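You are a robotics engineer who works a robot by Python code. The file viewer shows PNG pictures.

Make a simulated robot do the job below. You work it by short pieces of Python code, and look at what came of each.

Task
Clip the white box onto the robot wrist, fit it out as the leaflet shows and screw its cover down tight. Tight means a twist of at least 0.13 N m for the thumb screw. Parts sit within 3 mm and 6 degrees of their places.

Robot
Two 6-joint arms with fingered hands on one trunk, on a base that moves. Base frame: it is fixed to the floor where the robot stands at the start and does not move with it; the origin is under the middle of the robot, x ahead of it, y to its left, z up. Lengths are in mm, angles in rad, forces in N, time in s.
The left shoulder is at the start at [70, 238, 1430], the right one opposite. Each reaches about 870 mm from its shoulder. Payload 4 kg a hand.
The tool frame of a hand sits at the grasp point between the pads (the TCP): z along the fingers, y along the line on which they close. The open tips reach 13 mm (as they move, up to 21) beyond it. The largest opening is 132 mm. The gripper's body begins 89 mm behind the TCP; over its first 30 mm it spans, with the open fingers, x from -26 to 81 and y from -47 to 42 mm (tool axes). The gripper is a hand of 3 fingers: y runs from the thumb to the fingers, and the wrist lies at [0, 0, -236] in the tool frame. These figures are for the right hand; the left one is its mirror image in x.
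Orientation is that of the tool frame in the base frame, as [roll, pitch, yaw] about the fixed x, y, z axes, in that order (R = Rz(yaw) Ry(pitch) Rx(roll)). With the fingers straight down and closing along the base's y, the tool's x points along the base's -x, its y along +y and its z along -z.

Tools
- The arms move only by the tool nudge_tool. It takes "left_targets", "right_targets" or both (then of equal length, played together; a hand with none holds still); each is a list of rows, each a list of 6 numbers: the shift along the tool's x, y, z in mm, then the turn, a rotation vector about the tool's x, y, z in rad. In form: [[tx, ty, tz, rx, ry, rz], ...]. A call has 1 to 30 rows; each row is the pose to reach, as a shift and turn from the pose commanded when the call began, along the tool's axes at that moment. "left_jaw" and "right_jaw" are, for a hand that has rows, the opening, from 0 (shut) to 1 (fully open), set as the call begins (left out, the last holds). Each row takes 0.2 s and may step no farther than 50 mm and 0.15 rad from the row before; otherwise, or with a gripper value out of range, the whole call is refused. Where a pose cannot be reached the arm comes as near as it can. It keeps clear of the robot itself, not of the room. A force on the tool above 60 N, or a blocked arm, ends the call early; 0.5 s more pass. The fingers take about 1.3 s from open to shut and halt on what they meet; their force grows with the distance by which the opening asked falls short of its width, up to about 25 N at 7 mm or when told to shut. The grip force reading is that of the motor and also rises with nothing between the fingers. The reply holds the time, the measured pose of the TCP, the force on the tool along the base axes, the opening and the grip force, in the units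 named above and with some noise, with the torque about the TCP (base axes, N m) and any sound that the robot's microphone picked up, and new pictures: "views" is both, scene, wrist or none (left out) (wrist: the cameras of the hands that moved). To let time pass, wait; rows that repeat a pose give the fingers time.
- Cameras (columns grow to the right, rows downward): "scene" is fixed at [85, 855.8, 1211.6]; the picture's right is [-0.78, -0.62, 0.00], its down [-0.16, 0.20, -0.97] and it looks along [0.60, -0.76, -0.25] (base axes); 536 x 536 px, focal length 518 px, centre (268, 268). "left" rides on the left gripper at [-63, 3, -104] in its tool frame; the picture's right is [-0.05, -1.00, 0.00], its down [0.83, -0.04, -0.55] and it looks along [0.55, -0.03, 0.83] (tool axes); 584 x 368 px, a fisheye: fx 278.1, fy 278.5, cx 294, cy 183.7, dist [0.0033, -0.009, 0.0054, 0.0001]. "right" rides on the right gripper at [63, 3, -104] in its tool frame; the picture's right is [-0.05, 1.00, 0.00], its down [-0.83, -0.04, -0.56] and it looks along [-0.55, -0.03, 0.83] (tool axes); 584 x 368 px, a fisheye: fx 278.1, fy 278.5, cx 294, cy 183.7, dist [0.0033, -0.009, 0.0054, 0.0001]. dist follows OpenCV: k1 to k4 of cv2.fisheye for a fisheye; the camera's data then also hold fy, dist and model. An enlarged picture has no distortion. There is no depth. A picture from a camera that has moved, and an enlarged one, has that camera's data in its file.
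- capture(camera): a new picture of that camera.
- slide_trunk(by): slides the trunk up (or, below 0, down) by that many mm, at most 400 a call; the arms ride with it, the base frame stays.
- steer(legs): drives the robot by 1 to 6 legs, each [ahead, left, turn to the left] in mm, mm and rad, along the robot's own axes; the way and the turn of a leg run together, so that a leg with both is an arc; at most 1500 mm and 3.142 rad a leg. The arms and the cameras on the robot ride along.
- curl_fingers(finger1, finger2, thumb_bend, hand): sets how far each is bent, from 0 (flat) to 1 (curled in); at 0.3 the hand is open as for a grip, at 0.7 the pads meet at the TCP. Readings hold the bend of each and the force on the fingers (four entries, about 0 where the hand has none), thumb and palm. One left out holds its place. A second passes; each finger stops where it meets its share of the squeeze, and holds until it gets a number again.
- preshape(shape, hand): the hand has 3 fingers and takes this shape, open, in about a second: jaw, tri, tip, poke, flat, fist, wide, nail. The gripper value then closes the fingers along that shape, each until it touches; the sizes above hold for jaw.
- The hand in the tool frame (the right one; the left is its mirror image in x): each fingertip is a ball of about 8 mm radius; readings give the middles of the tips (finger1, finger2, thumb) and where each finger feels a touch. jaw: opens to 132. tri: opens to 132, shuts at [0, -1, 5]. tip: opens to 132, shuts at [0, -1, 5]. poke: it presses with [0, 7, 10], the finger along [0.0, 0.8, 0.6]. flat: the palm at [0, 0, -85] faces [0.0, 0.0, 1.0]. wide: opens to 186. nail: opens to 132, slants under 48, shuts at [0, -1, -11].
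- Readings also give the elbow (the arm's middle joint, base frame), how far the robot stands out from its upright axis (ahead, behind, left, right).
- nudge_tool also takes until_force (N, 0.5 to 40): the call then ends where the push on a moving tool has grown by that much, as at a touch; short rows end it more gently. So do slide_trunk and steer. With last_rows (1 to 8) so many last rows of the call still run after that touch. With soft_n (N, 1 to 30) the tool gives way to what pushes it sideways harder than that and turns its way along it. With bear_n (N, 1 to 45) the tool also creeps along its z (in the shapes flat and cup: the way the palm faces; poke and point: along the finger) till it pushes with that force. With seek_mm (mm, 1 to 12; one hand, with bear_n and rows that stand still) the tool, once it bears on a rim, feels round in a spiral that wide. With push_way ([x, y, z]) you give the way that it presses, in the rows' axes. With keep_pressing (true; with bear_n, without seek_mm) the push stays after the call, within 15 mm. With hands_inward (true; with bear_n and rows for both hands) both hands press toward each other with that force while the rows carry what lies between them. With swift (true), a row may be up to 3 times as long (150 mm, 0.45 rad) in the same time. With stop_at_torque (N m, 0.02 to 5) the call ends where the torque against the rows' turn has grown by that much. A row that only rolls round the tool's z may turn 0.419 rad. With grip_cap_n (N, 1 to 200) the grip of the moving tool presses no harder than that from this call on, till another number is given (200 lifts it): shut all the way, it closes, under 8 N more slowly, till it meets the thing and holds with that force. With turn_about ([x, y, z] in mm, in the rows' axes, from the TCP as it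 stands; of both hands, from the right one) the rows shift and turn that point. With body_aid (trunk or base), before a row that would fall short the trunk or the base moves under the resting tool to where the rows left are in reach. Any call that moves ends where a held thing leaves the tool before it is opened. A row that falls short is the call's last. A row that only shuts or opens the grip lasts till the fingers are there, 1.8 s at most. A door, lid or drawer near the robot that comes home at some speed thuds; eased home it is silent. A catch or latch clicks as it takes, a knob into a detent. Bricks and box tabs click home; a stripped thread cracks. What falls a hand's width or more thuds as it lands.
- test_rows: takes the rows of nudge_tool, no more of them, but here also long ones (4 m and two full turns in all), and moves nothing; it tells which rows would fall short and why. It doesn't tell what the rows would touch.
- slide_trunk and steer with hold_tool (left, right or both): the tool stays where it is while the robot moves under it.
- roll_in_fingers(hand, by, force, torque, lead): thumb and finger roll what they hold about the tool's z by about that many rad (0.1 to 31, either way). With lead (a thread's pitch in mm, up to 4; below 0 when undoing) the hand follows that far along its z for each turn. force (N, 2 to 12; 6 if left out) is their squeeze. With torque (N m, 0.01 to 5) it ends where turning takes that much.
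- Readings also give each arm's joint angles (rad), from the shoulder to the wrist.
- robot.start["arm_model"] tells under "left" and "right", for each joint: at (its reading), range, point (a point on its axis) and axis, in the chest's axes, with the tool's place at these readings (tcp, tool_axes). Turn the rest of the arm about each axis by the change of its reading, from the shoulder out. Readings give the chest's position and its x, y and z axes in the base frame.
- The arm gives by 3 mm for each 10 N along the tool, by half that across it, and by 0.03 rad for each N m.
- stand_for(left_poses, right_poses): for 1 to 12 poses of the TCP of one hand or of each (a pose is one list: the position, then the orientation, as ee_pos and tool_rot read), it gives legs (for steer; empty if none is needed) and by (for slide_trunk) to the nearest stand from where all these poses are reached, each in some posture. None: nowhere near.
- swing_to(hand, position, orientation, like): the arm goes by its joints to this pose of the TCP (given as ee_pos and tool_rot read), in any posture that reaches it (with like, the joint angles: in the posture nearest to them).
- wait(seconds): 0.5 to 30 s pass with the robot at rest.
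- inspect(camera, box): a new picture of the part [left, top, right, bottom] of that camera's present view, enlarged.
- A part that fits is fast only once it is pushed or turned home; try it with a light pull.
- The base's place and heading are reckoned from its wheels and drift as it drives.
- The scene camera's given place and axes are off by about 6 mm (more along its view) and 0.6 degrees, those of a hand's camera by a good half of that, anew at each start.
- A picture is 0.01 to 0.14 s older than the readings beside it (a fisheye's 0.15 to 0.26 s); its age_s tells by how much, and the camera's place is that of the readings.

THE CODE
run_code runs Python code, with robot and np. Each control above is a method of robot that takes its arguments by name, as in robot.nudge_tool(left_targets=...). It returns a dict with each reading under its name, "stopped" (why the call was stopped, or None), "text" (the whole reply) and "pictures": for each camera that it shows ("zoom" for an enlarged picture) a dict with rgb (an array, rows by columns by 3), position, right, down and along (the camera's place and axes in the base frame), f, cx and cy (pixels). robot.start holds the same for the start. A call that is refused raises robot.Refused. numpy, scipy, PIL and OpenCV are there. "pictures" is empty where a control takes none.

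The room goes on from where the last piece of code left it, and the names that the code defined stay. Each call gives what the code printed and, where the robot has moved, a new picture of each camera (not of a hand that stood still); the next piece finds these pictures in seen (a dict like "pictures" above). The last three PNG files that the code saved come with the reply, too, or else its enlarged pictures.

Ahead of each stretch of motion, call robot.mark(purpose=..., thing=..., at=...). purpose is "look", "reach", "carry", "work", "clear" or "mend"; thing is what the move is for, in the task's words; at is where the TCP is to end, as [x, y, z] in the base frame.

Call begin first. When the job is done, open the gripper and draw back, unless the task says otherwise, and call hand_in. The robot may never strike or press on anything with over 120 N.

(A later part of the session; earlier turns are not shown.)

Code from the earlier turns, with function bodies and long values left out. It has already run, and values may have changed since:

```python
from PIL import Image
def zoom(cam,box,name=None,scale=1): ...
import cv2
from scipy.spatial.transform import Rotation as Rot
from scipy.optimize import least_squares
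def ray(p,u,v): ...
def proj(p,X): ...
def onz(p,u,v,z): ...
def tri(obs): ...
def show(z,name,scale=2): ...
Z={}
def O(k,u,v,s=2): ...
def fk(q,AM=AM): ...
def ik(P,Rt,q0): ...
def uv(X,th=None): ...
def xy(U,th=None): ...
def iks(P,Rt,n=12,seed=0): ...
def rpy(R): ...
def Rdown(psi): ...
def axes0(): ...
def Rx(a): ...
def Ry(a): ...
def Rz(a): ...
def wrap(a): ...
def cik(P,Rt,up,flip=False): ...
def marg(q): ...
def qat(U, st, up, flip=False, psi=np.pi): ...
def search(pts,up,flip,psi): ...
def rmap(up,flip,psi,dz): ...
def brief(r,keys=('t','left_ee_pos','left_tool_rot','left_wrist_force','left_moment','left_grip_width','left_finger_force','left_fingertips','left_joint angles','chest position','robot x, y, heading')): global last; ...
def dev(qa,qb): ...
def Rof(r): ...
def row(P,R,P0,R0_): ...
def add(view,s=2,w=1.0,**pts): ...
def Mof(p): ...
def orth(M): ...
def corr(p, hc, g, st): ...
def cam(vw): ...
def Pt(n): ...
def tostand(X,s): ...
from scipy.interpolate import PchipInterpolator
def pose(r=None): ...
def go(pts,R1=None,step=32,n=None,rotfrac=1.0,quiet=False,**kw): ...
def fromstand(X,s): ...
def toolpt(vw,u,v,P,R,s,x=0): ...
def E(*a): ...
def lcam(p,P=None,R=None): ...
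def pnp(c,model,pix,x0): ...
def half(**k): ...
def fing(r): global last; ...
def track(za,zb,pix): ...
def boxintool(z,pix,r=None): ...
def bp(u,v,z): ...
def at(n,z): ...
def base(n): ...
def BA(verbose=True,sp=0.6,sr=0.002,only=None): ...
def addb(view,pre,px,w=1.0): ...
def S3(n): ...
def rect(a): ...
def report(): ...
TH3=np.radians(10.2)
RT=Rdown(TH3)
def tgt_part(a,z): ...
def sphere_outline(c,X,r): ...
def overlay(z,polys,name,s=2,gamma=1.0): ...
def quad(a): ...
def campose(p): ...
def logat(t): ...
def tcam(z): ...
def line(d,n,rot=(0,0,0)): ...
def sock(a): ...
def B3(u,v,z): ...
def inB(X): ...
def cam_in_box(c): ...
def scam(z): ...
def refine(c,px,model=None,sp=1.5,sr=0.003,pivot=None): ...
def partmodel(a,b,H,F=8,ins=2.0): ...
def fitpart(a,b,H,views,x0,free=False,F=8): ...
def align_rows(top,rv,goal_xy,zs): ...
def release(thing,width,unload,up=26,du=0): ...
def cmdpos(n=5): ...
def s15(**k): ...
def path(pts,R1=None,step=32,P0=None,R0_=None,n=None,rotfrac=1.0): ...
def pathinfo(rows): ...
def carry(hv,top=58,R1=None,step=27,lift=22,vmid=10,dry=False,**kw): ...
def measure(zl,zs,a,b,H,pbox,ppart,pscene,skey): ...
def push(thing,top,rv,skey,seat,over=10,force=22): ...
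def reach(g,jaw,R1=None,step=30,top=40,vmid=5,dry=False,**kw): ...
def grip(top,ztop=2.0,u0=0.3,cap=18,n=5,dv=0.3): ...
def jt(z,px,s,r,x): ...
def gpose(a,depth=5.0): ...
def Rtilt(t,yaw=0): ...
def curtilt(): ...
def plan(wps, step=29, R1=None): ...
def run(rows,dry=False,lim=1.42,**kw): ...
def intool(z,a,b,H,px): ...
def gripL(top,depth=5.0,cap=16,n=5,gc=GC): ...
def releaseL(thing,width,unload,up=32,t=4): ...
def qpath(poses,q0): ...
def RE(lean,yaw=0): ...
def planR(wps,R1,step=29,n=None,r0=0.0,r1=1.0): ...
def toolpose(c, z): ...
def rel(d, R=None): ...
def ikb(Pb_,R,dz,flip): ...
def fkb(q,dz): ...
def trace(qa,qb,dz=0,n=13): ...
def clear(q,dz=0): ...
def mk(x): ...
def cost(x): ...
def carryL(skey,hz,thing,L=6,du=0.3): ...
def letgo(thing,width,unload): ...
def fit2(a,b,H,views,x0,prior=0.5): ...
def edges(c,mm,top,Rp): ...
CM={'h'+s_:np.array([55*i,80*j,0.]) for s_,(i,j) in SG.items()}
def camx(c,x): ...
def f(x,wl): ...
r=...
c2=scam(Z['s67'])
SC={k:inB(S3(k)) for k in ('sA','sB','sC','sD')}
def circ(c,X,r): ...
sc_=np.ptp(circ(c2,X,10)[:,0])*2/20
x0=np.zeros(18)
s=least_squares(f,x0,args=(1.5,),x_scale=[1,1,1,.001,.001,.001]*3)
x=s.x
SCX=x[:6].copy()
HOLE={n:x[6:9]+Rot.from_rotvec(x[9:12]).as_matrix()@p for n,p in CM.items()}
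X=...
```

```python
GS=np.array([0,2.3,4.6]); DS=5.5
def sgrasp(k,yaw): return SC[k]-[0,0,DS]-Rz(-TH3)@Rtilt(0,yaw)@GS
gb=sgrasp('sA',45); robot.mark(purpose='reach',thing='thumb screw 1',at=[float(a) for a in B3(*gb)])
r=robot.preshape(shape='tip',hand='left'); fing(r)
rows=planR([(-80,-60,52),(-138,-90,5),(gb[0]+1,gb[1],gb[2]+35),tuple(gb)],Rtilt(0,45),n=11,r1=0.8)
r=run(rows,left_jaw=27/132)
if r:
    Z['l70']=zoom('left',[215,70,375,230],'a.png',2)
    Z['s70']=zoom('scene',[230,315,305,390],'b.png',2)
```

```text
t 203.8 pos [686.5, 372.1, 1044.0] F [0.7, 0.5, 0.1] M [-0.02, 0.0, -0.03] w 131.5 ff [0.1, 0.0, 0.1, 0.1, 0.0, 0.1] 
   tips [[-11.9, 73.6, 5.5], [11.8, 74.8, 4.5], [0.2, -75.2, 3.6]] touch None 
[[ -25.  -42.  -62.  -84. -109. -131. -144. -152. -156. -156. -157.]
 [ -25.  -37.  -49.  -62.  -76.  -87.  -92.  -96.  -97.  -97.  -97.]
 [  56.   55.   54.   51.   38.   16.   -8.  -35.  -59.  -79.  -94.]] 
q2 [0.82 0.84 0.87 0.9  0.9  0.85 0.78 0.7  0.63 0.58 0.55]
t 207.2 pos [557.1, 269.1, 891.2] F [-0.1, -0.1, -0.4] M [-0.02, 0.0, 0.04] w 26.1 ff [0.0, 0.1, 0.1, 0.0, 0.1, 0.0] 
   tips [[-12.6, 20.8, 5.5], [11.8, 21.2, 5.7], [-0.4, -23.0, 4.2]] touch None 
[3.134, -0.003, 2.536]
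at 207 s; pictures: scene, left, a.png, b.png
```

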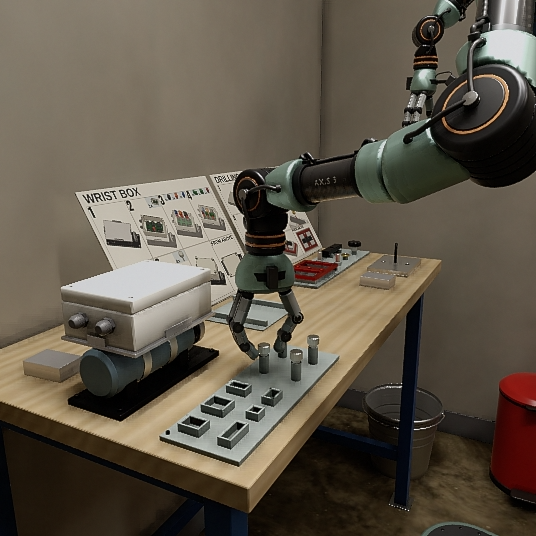

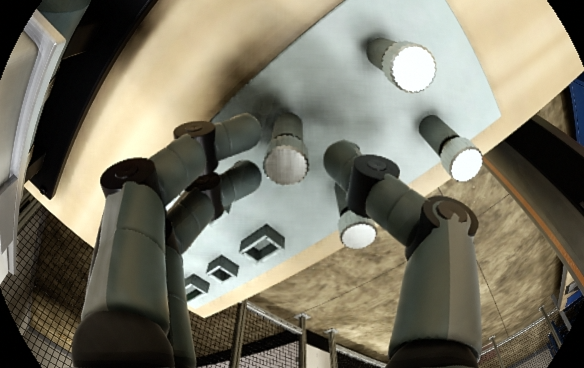

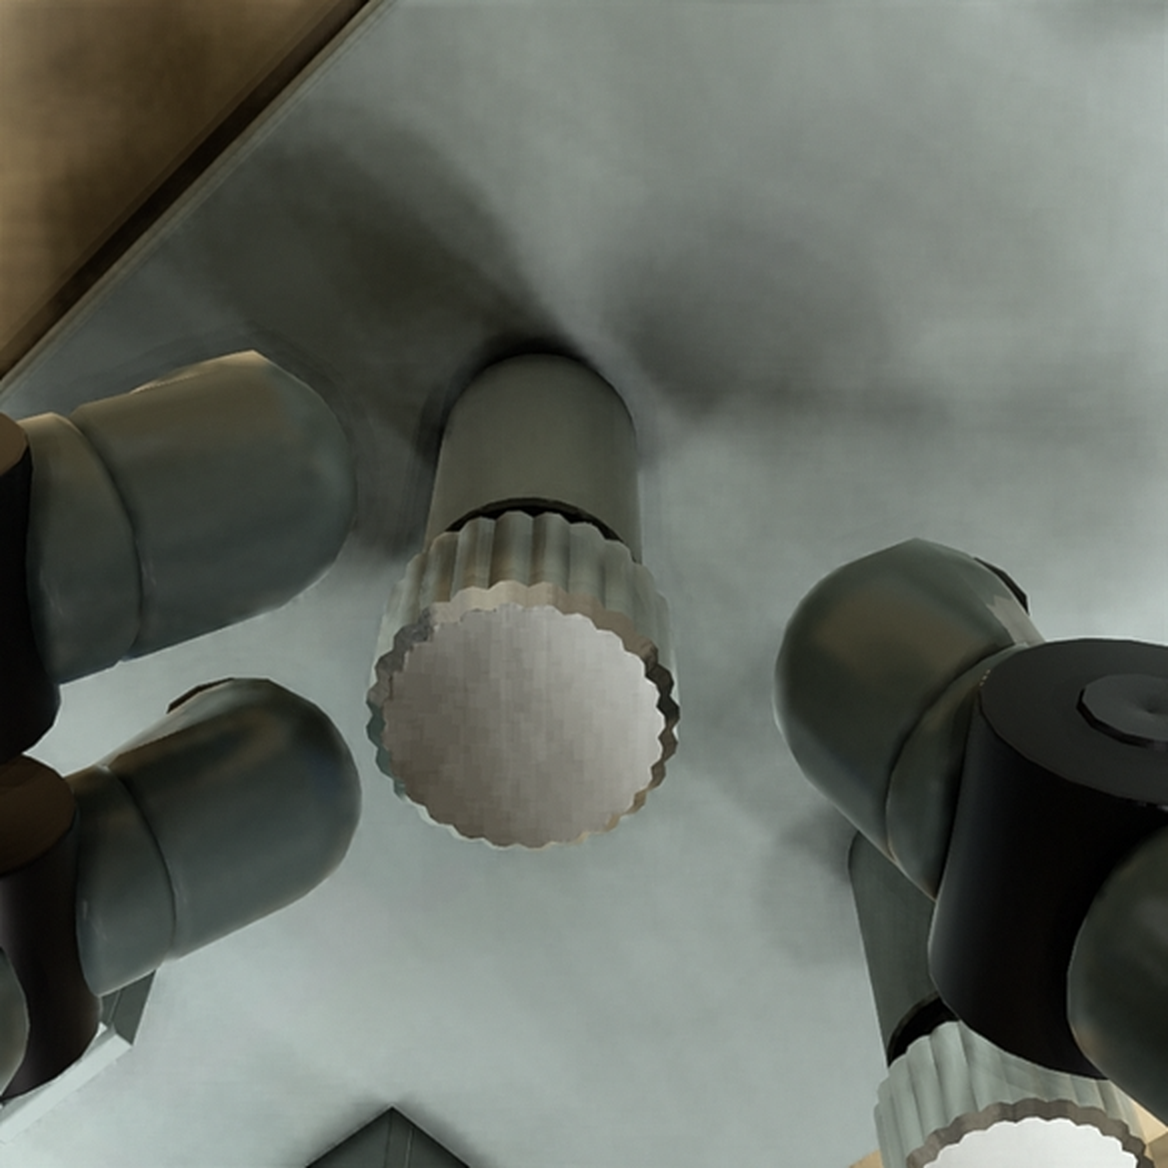

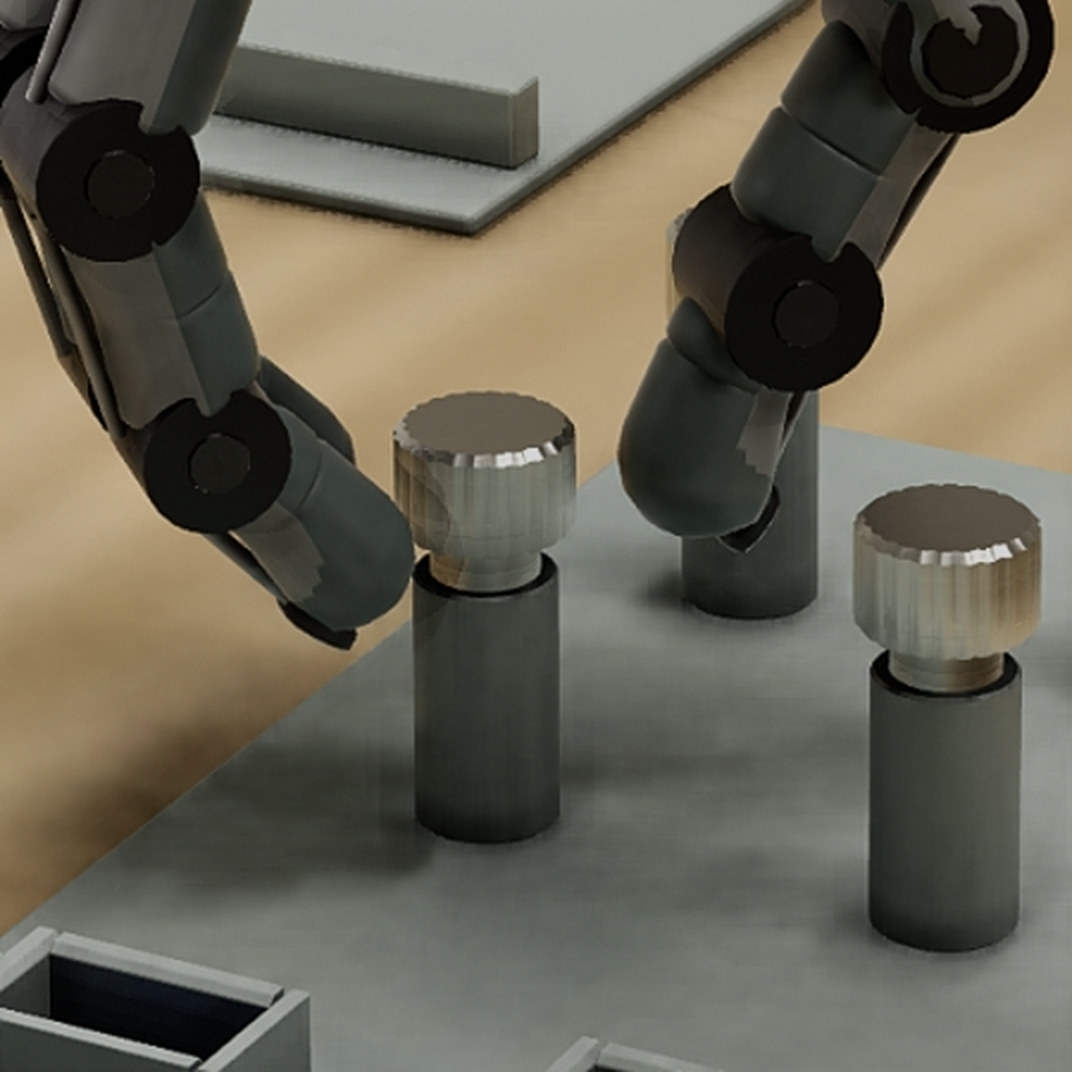

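```python
def blob(z,seed,thr=200):
    g=z['rgb'].min(2); n_,lab=cv2.connectedComponents((g>thr).astype(np.uint8)); m_=(lab==lab[int(seed[1]),int(seed[0])])
    cs,_=cv2.findContours(m_.astype(np.uint8),cv2.RETR_EXTERNAL,cv2.CHAIN_APPROX_NONE); return cv2.fitEllipse(max(cs,key=len))
zz={k:zoom('left',[p[0]-45,p[1]-45,p[0]+45,p[1]+45]) for k,p in (('sB',(413,69)),('sD',(465,163)),('sC',(358,233)))}
Image.fromarray(np.hstack([z['rgb'] for z in zz.values()])).save('a.png')
ct=tcam(Z['l70']); print('tool frame, by depth:',[onz(ct,262,363,z_).round(1) for z_ in (-3,-2,-1,0)]); print(inB(pose()[0]),inB(cmdpos()))
Rb=Rz(-TH3)@pose()[1]; print('by readings',Rb.T@(SC['sA']-inB(pose()[0])),Rb.T@(SC['sA']-inB(cmdpos())))
c2=scam(Z['s70']); tips=inB(cmdpos())+np.array(last['left_fingertips'])@Rb.T
overlay(Z['s70'],[(sphere_outline(c2,t_,8),'yellow') for t_ in tips]+[(circ(c2,SC['sA'],8.6),'red')],'b.png',2,0.7)
```

```text
tool frame, by depth: [array([-1. ,  2.8, -3. ]), array([-0.4,  2.8, -2. ]), array([ 0.2,  2.8, -1. ]), array([0.8, 2.8, 0. ])]
[-156.59  -95.83  -95.  ] [-156.43  -96.09  -94.04]
by readings [-0.47  1.54 -2.54] [-0.18  1.6  -1.59]
at 207 s; pictures: scene, a.png, b.png
```

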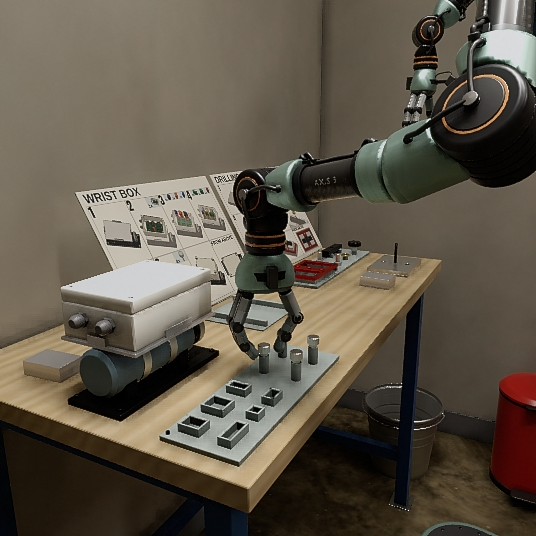

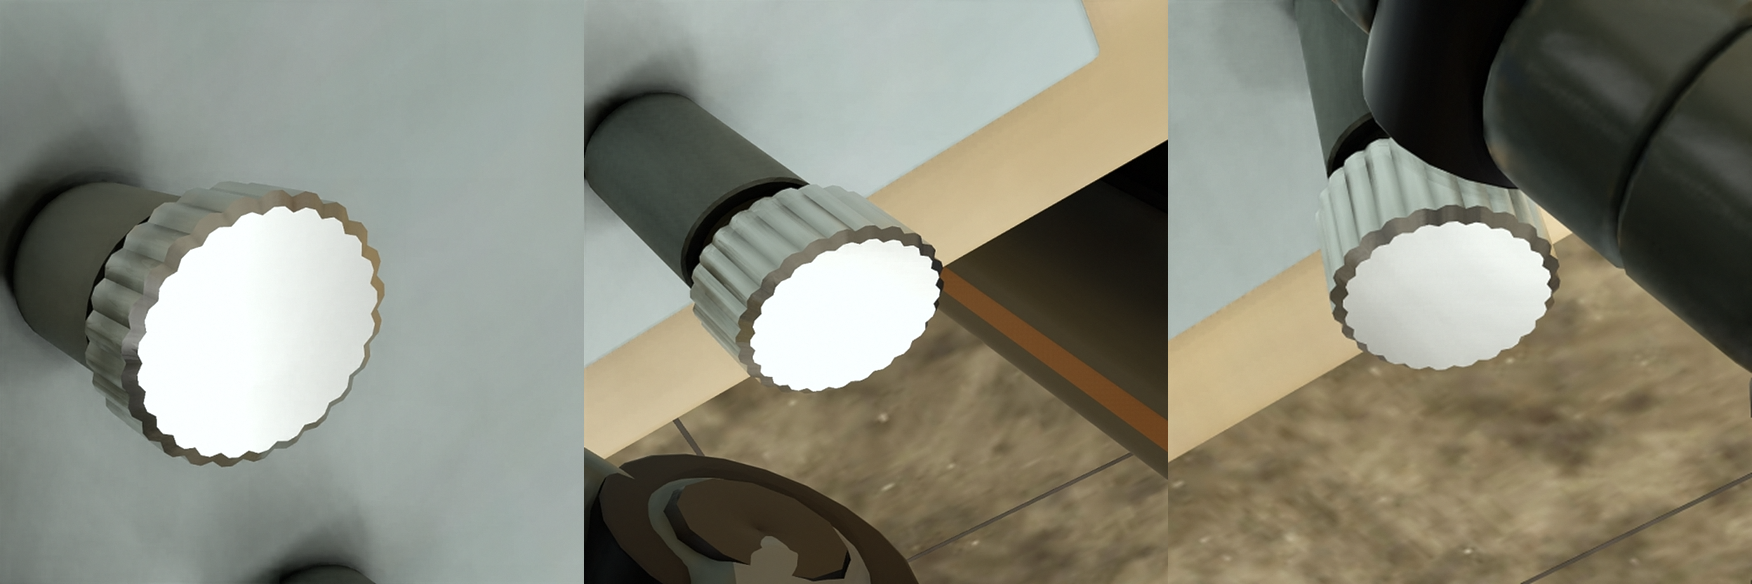

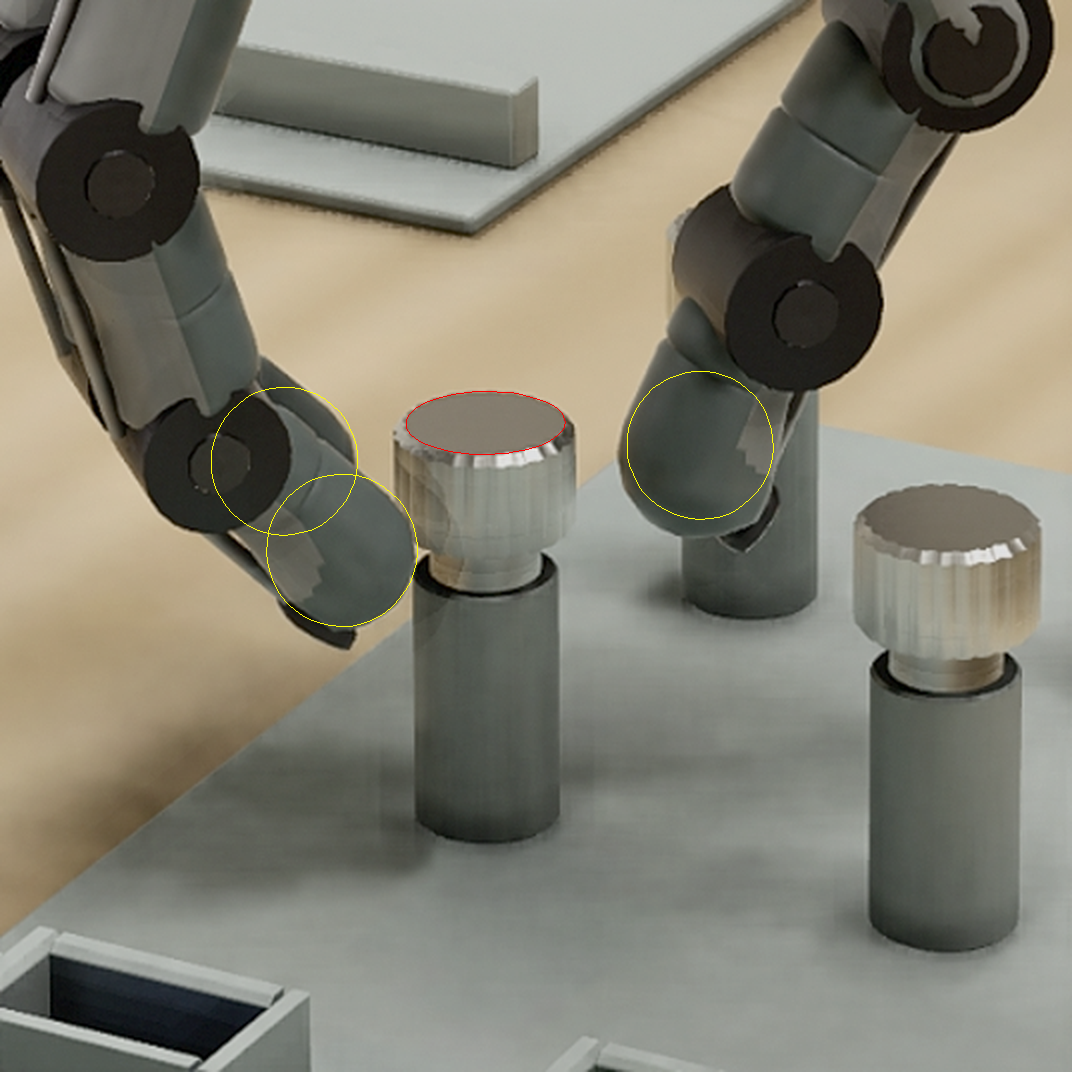

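```python
r=robot.nudge_tool(left_targets=[[0,0,-1.0,0,0,0]]*4,left_jaw=8.5/132,grip_cap_n=12); fing(r)
Z['l71']=zoom('left',[215,70,375,230],'a.png',2)
Z['s71']=zoom('scene',[230,315,305,390],'b.png',1.5)
```

```text
t 208.4 pos [557.2, 269.3, 892.6] F [-0.21, 0.11, -0.03] M [0.0, 0.01, 0.0] w 12.1 ff [2.7, 4.7, 0.0, 0.0, 7.0, 0.0] 
   tips [[-12.5, 13.1, 5.0], [12.1, 14.2, 5.2], [0.1, -14.0, 4.6]] touch [[-5.4, 10.6, 4.5], [8.3, 8.8, 4.7], [-0.2, -7.3, 3.8]]
at 208 s; pictures: scene, left, a.png, b.png
```

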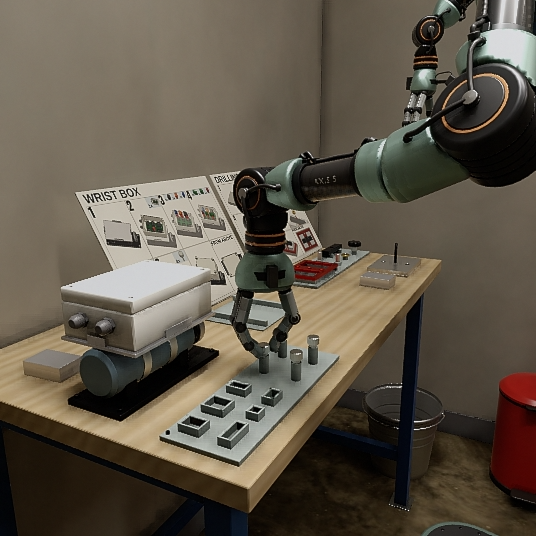

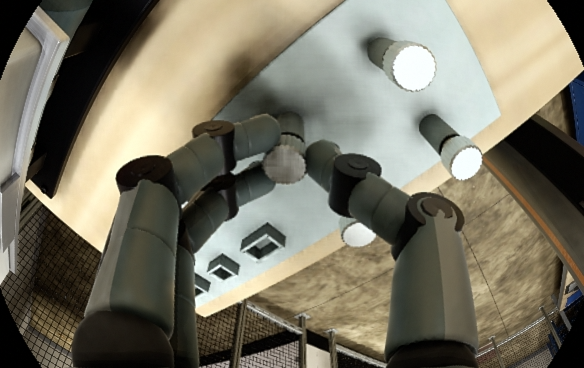

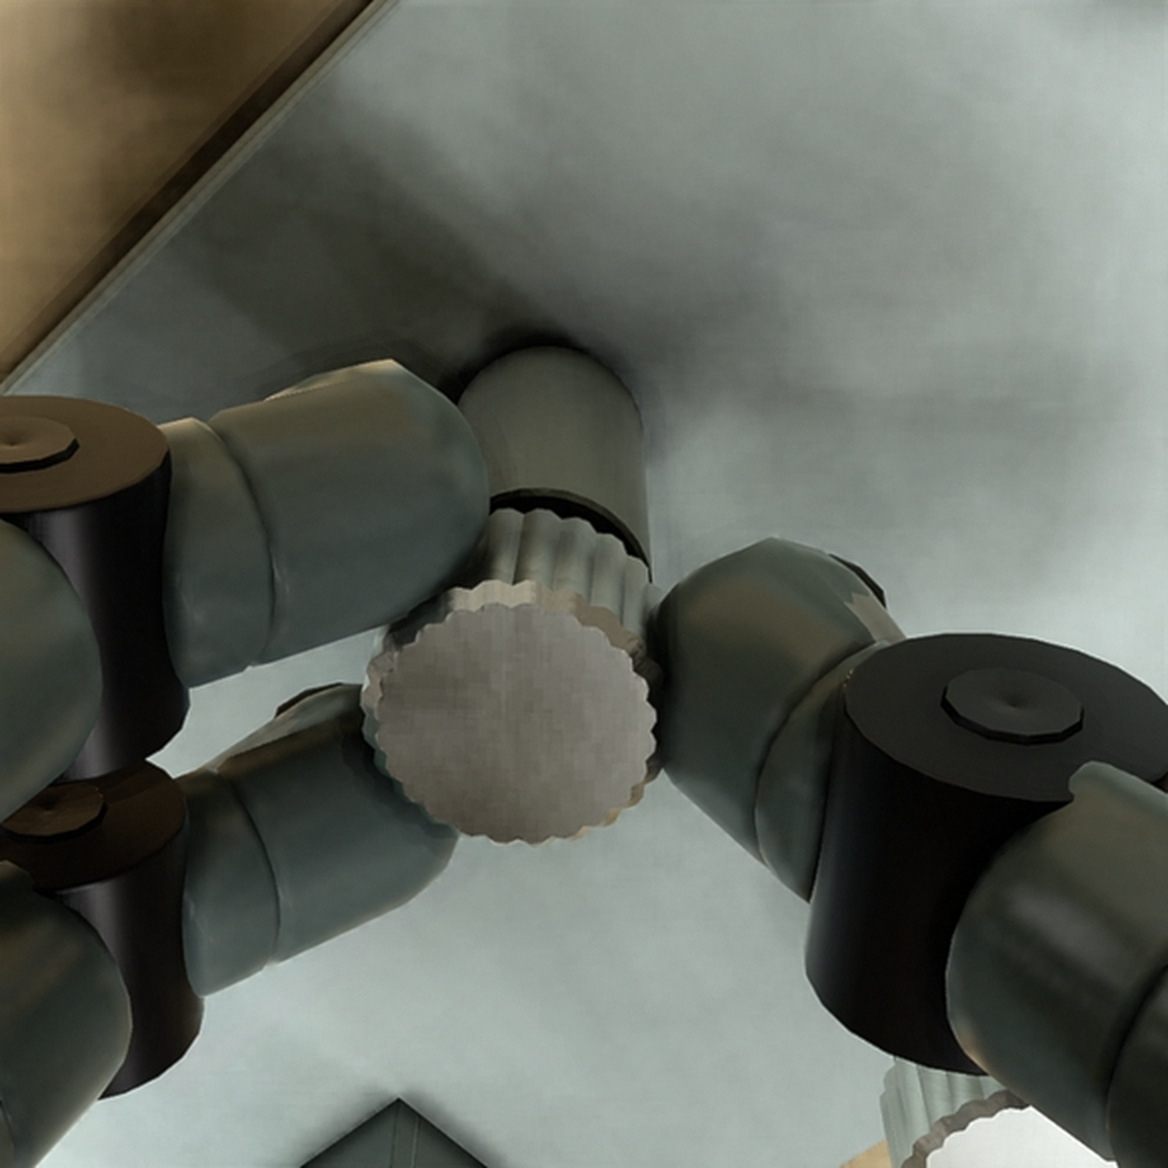

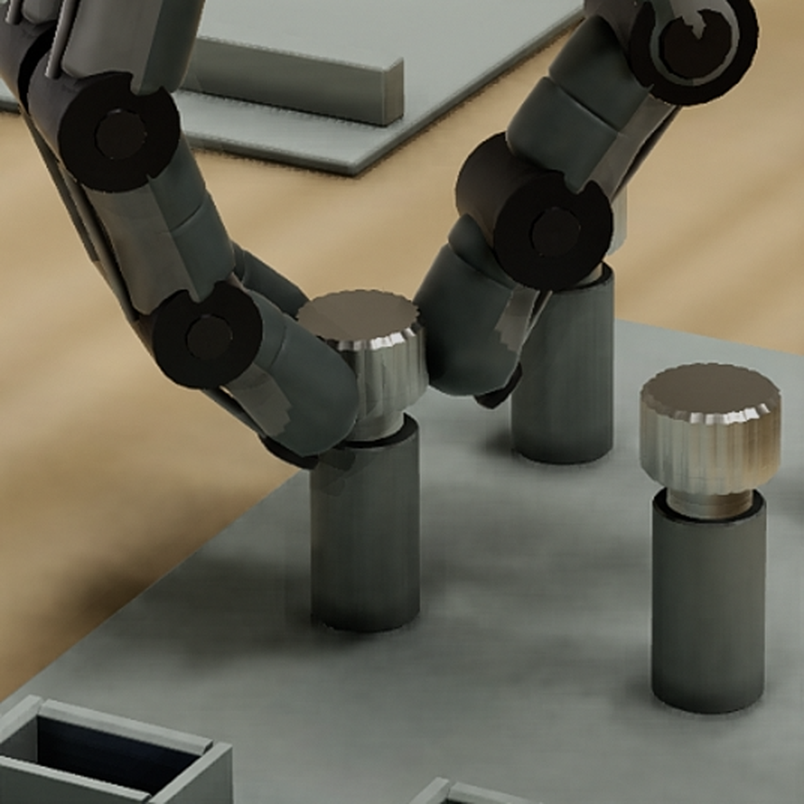

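```python
def scarry(hole,yaw,thing,vias,n=14,hz=71.5,gs=np.array([0.6,2.8,0])):
    a=inB(cmdpos()); R1=Rtilt(0,yaw); e_=HOLE[hole]-Rz(-TH3)@R1@gs; e_[2]=hz
    robot.mark(purpose='carry',thing=thing,at=[float(x) for x in B3(e_[0],e_[1],44)])
    first=[rel((0,0,7)),rel((0,0,20)),rel((0,0,37))]
    P0=cmdpos(); R0_=pose()[1]; Q=np.array([a+[0,0,37]]+[list(w) for w in vias]+[e_+[0,0,9],e_],float)
    d=np.r_[0,np.cumsum(np.linalg.norm(np.diff(Q,axis=0),axis=1))]; f_=PchipInterpolator(d,Q,axis=0)
    y0=np.degrees(np.arctan2((Rz(-TH3)@R0_)[1,1],(Rz(-TH3)@R0_)[0,1])); e0=Rot.from_matrix(Rtilt(0,y0).T@R0_).as_rotvec()
    t=np.arange(1,n+1)/n; s=0.55*t+0.45*np.sin(np.pi/2*t); w=np.clip(t/0.9,0,1)
    return first+[row(B3(*f_(si*d[-1])),Rtilt(0,y0+(yaw-y0)*wi)@Rot.from_rotvec(e0*(1-wi)).as_matrix(),P0,R0_) for si,wi in zip(s,w)]
rows=scarry('hmm',120,'thumb screw 1',[(-148,-95,-20),(-125,-91,38),(-90,-85,76)],n=11)
r=run(rows)
if r:
    print(r['left_joint angles'])
    Z['l72']=zoom('left',[215,70,375,230],'a.png',2)
    Z['s72']=zoom('scene',[165,215,235,285],'b.png',2)
```

```text
[[-156. -156. -156. -152. -146. -139. -130. -121. -109.  -96.  -82.  -64.  -54.  -54.]
 [ -97.  -97.  -97.  -96.  -95.  -93.  -92.  -90.  -88.  -86.  -84.  -83.  -82.  -82.]
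 [ -86.  -73.  -56.  -34.  -13.    8.   28.   45.   61.   73.   77.   80.   80.   71.]] 
q2 [0.56 0.59 0.64 0.69 0.75 0.81 0.86 0.9  0.92 0.92 0.88 0.82 0.79 0.77]
t 211.7 pos [654.6, 303.8, 1055.9] F [0.0, -0.4, 0.4] M [-0.01, 0.02, -0.01] w 12.3 ff [2.7, 4.7, 0.0, 0.0, 6.6, 0.1] 
   tips [[-12.0, 13.0, 3.9], [12.1, 14.2, 5.2], [0.1, -14.0, 4.6]] touch [[-6.0, 8.6, 4.2], [8.3, 9.8, 4.5], [0.3, -6.6, 4.4]] 
[-3.135, -0.002, -2.44]
[0.01, 0.805, 0.0, 1.806, 0.826, -1.738, 2.456]
at 212 s; pictures: scene, left, a.png, b.png
```

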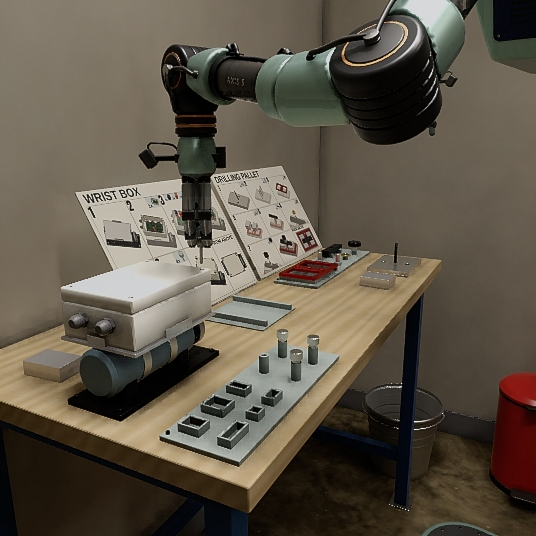

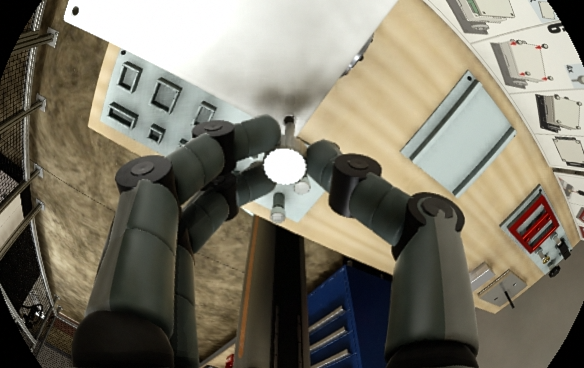

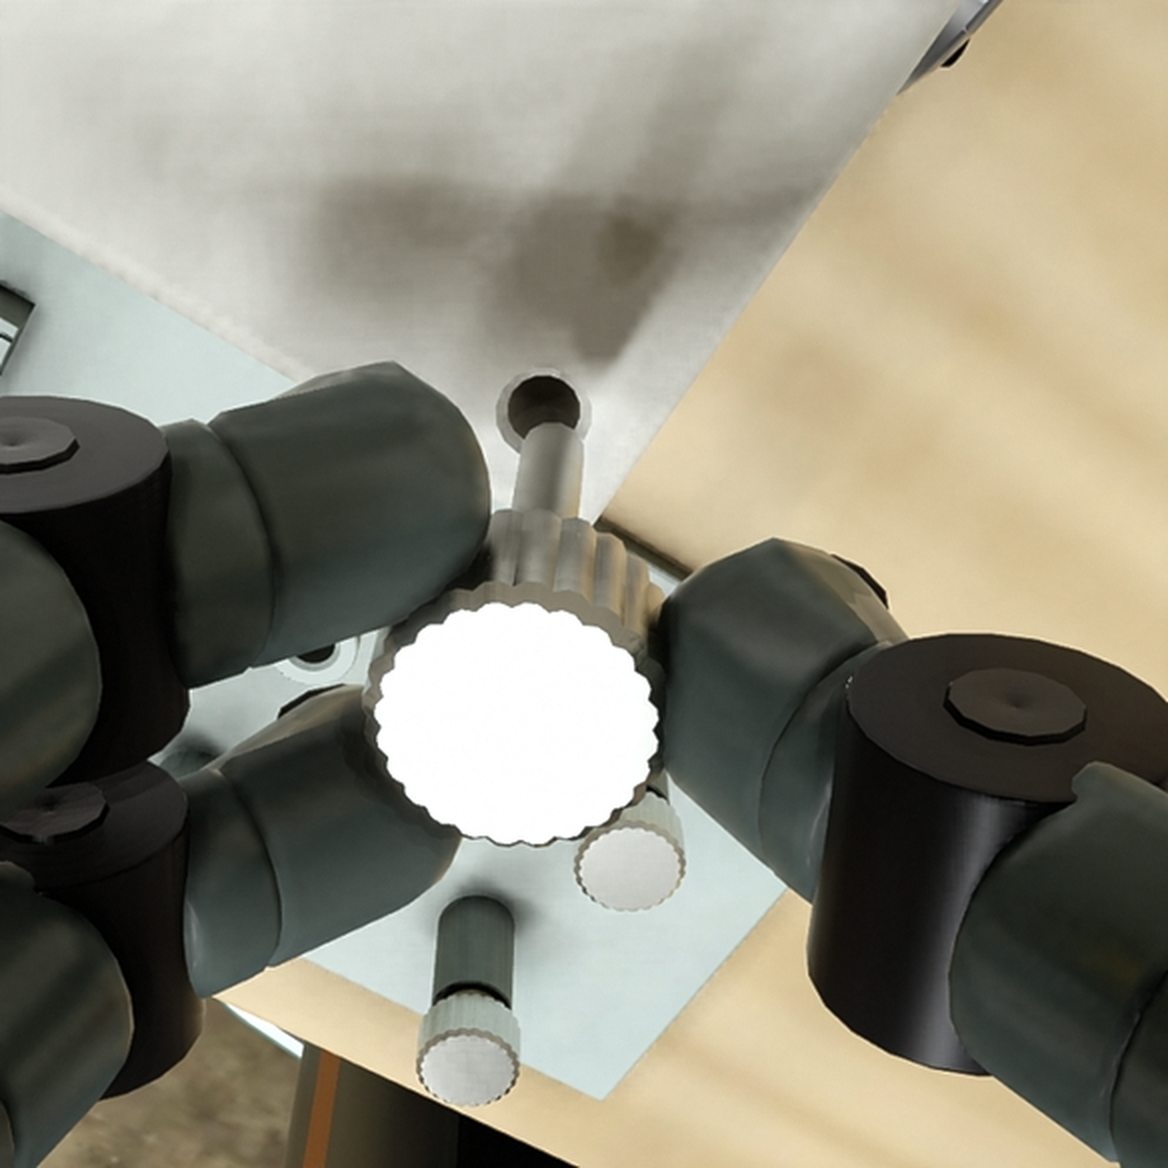

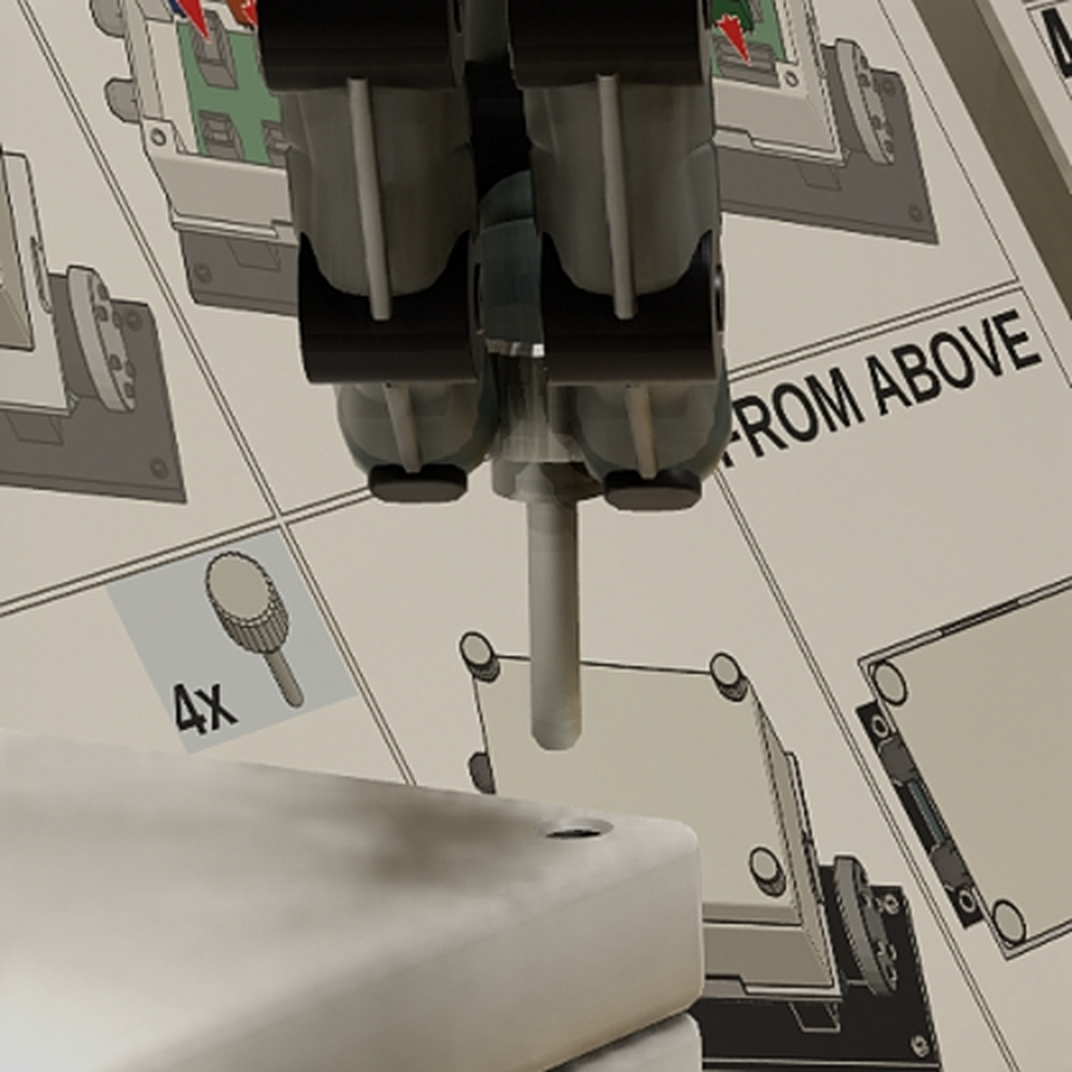

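```python
def tohole(c,H,p):  # turn the camera a little so that the hole falls on its pixel
    o,d=ray(c,*p); e=H-o; e/=np.linalg.norm(e); R=Rot.from_rotvec(np.cross(d,e)).as_matrix(); q=dict(c); q.update(right=R@c['right'],down=R@c['down'],along=R@c['along']); return q
def shifthole(c,H,p):  # slide the camera sideways so that the hole falls on its pixel
    o,d=ray(c,*p); e=(H-o)-d*((H-o)@d); q=dict(c); q['position']=c['position']+e; print('  cam slid',e.round(2)); return q
def fitscrew(hole,zl,zs,lhole,lhead,laxis,shole,stip,saxis,L=None,sl=2,ss=2):
    H=HOLE[hole]; c1=shifthole(cam_in_box(lcam(zl)),H,np.array(lhole)/sl); c2=shifthole(camx(scam(zs),SCX),H,np.array(shole)/ss)
    P,R=toolpose(c1,zl)
    def f(x):
        d=np.array([x[3],x[4],-1]); d/=np.linalg.norm(d); o=[proj(c1,x[:3])*sl-lhead,proj(c2,x[:3]+d*x[5])*ss-stip]
        for c,pts,s_ in ((c1,laxis,sl),(c2,saxis,ss)):
            a,b=proj(c,x[:3])*s_,proj(c,x[:3]+d*x[5])*s_; n_=np.array([-(b-a)[1],(b-a)[0]]); n_/=np.linalg.norm(n_); o.append([(np.array(p)-a)@n_ for p in pts])
        o.append([((R.T@(x[:3]-P))[2]+0.8)/0.6]); 
        if L: o.append([(x[5]-L)/0.2])
        return np.concatenate(o)
    s=least_squares(f,np.r_[H+[0,0,52],0,0,44]); x=s.x; d=np.array([x[3],x[4],-1]); d/=np.linalg.norm(d); tip=x[:3]+d*x[5]
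    print('  head',(x[:3]-H).round(2),'tip',(tip-H).round(2),'L',x[5].round(1),'tilt deg',np.degrees(x[3:5]).round(2),'in tool',(R.T@(x[:3]-P)).round(2),'res',s.fun.round(1))
    return x[:3],tip,d,P,R
head,tip,d,Pq,Rq=fitscrew('hmm',Z['l72'],Z['s72'],(544,412),(517,723),[(546.5,510),(552,450)],(578,828),(557,745),[(553,520),(556,700)])
```

```text
cam slid [-0.39 -2.95  0.72]
  cam slid [ 0.29  0.23 -0.07]
  head [-0.2   1.45 53.98] tip [2.15 0.14 8.46] L 45.6 tilt deg [ 2.96 -1.66] in tool [-0.54  3.26 -1.84] res [ 0.3 -0.3 -0.5  0.   1.3 -1.   0.9  0.  -1.7]
at 212 s; pictures: none, as the robot has not moved
```

```python
def insert(hole,head,tip,d,Pq,Rq,bias=(0,0),k=0.85,force=3.0,depth=28.5):
    H=HOLE[hole]+[bias[0],bias[1],0]; rvv=np.cross(d,[0,0,-1.])*k; D=Rot.from_rotvec(rvv).as_matrix(); h0=tip[2]-H[2]
    rows=[row(H+[0,0,z_]+D@(Pq-tip),D@Rq,Pq,Rq) for z_ in (h0-2,2.5,0,-2.5,-6,-10,-14,-18,-21,-23.5,-26,-depth)]
    r=robot.nudge_tool(left_targets=rows,until_force=force); fing(r); print([l for l in r['text'].split('\n') if 'heard' in l],inB(pose()[0]),inB(cmdpos(3))); return r
r=insert('hmm',head,tip,d,Pq,Rq,bias=(0.3,0))
Z['l73']=zoom('left',[215,70,375,230],'a.png',1.5)
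Z['s73']=zoom('scene',[165,230,235,300],'b.png',2)
```

```text
t 214.7 pos [656.1, 302.4, 1025.6] F [-0.4, -0.1, 0.3] M [-0.01, 0.01, 0.0] w 13.2 ff [3.8, 5.6, 0.0, 0.1, 7.8, 0.1] 
   tips [[-12.0, 13.0, 3.9], [12.1, 14.2, 5.2], [0.1, -14.3, 2.7]] touch [[-6.7, 9.0, 4.4], [7.7, 8.8, 3.9], [0.7, -7.2, 4.6]] stopped in row 12 (left hand): the force on the tool changed by as much as was asked; the commanded pose now lies on the row's line, as far along as the tool got
[] [-53.25 -80.59  39.4 ] [-54.27 -82.39  37.9 ]
at 215 s; pictures: scene, left, a.png, b.png
```

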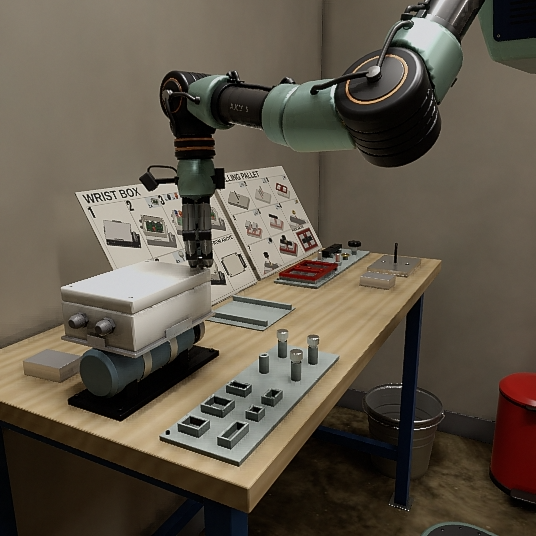

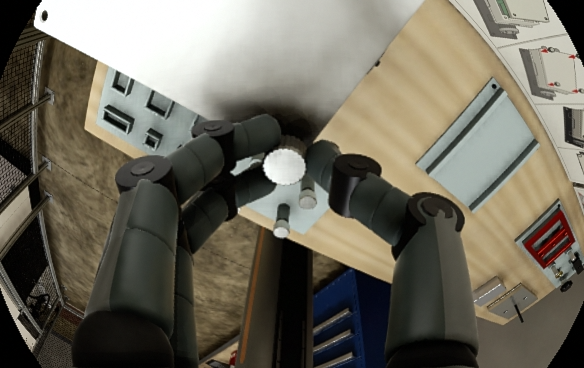

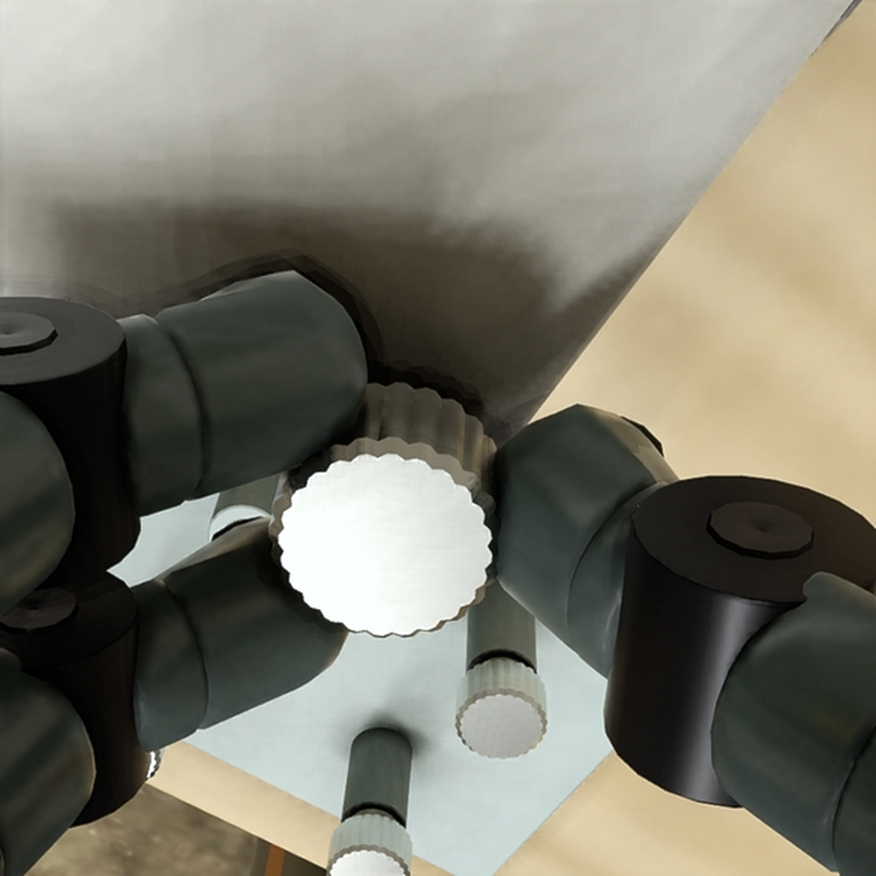

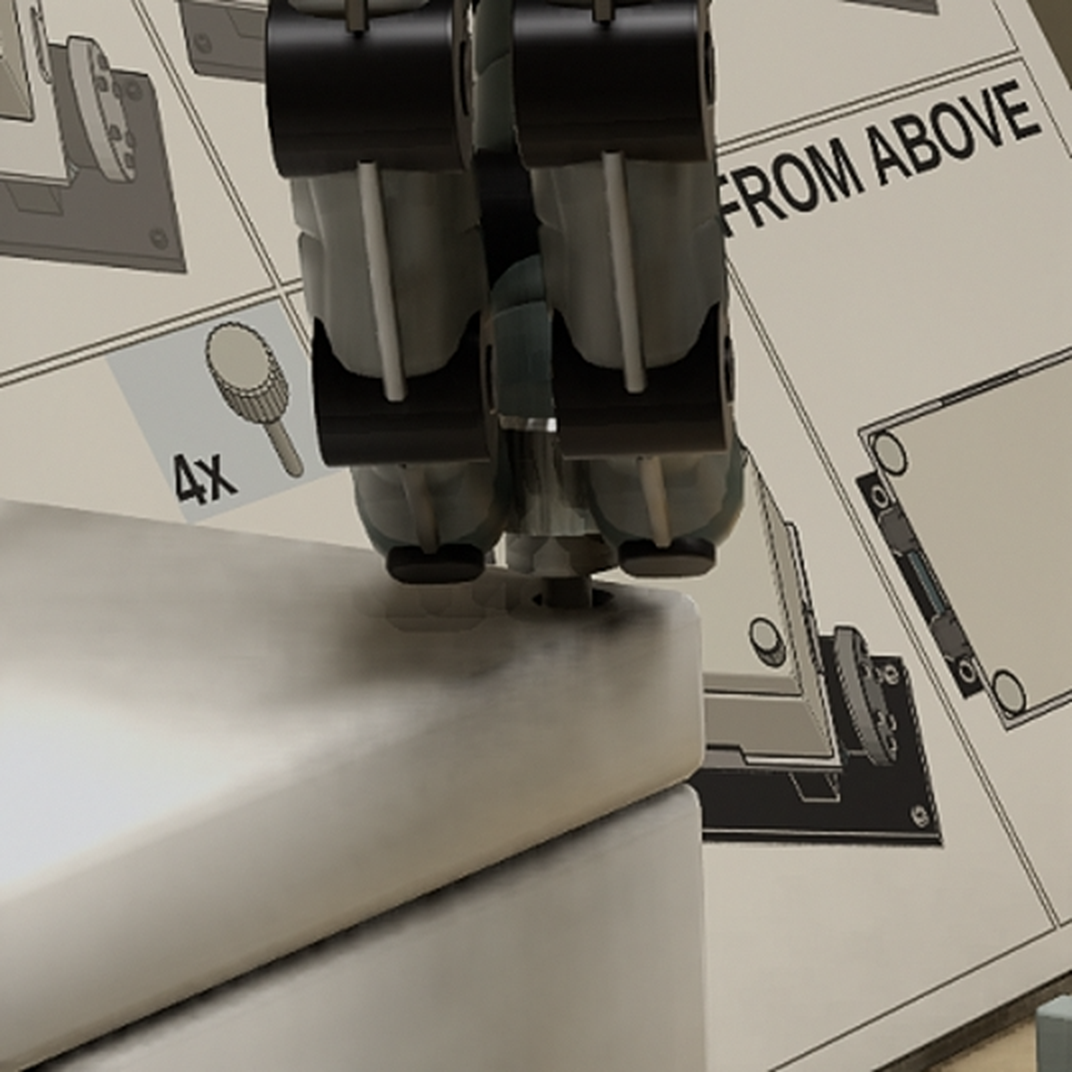

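```python
def upright(gs=np.array([0.3,3.0,4.5])):
    Rb=Rz(-TH3)@pose()[1]; rvv=Rb.T@np.cross(Rb[:,2],[0,0,-1.]); print('tilt deg',np.degrees(rvv).round(1))
    r=robot.nudge_tool(left_targets=[[0,0,0]+list(rvv*.5),[0,0,0]+list(rvv)],turn_about=list(gs)); fing(r); return r
def stroke(ang,gs,torque=0.17,bear=2.0,stepa=0.4):
    n=int(np.ceil(abs(ang)/stepa)); rows=[[0,0,0,0,0,ang*(i+1)/n] for i in range(n)]
    q0_=last['left_joint angles'][6]; z0=inB(cmdpos(3))[2]
    r=robot.nudge_tool(left_targets=rows,turn_about=list(gs),stop_at_torque=torque,bear_n=bear); fing(r)
    print('   turned',round(q0_-r['left_joint angles'][6],2),'q7',r['left_joint angles'][6],'cmd dz',round(inB(cmdpos(3))[2]-z0,2),inB(pose()[0]),[l for l in r['text'].split('\n') if 'heard' in l]); return r
robot.mark(purpose='work',thing='thumb screw 1',at=[float(a) for a in pose()[0]])
r=upright()
Z['s74']=zoom('scene',[185,255,220,290],'a.png',1.5)
r=stroke(5.2,[0.3,3.0,0])
Z['s75']=zoom('scene',[185,255,220,290],'b.png',1.5)
Z['l75']=zoom('left',[215,70,375,230],'c.png',1.5)
print(r['text'][:1500])
```

```text
tilt deg [ 2.4 -1.4 -0. ]
t 215.6 pos [655.8, 302.6, 1025.8] F [-1.2, 1.5, 0.2] M [0.03, 0.04, 0.0] w 12.6 ff [4.0, 6.6, 0.1, 0.0, 7.1, 0.0] 
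   tips [[-12.3, 13.0, 5.0], [11.8, 13.9, 5.3], [-0.4, -13.9, 3.9]] touch [[-6.8, 8.8, 4.8], [7.9, 8.2, 4.8], [1.4, -6.8, 3.4]] 
t 219.6 pos [655.2, 304.2, 1022.8] F [-0.9, 1.2, 1.7] M [0.03, 0.05, 0.0] w 12.9 ff [4.0, 5.7, 0.0, 0.0, 7.2, 0.0] 
   tips [[-11.5, 12.8, 4.7], [12.0, 13.1, 3.7], [-0.4, -13.9, 3.9]] touch [[-6.6, 8.3, 3.8], [8.1, 9.0, 3.8], [0.9, -6.9, 3.8]] 
   turned 5.2 q7 -2.808 cmd dz -1.33 [-53.82 -78.66  36.6 ] []
t: 219.6
left_ee_pos: [655.2, 304.2, 1022.8]
left_tool_rot: [3.137, -0.002, -1.354]
left_wrist_force: [-0.9, 1.2, 1.7]
left_moment: [0.03, 0.05, 0.0]
left_grip_width: 12.9
left_finger_force: 8.4
left_shape: tip
left_bend: [0.67, 0.67, 0.66]
left_finger forces: [4.0, 5.7, 0.0, 0.0, 7.2, 0.0]
left_fingertips: [[-11.5, 12.8, 4.7], [12.0, 13.1, 3.7], [-0.4, -13.9, 3.9]]
left_touch: [[-6.6, 8.3, 3.8], [8.1, 9.0, 3.8], [0.9, -6.9, 3.8]]
left_joint angles: [0.012, 0.724, 0.0, 1.728, 0.735, -1.703, -2.808]
left_elbow: [338.0, 320.8, 1243.4]
right_ee_pos: [637.0, -493.1, 1213.7]
right_tool_rot: [3.141, -0.002, 3.128]
right_wrist_force: [0.4, 0.7, -0.6]
right_moment: [0.01, -0.01, 0.02]
right_grip_width: 131.8
right_finger_force: 0.1
right_shape: jaw
right_bend: [0.3, 0.3, 0.3]
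right_finger forces: [0.0, 0.0, 0.0, 0.1, 0.1, 0.1]
right_fingertips: [[11.7, 74.2, 5.3], [-13.4, 74.3, 5.0], [0.5, -75.6, 3.4]]
right_joint angles: [-0.487, 2.384, 0.0, 2.126, -1.112, 0.744, 2.133]
right_elbow: [431.8, -588.3, 1672.9]
left joints allow a turn about the tool's z of: [0.175, -5.76]
trunk travel left (down, up): [-928.0, 12.0]
robot x, y, heading: [231.6, -126.7, -0.011]
stands out: [480.0, 253.0, 523.0, 536.0]
chest position: [232.9, -127.6, 1482.5]
chest axes: [[0.9999, -0.0122, -0.0018], [0.0122, 0.9999, 0.0001], [0.0018, -0.0001, 1.0]]
at 220 s; pictures: scene, left, a.png, b.png, c.png
```

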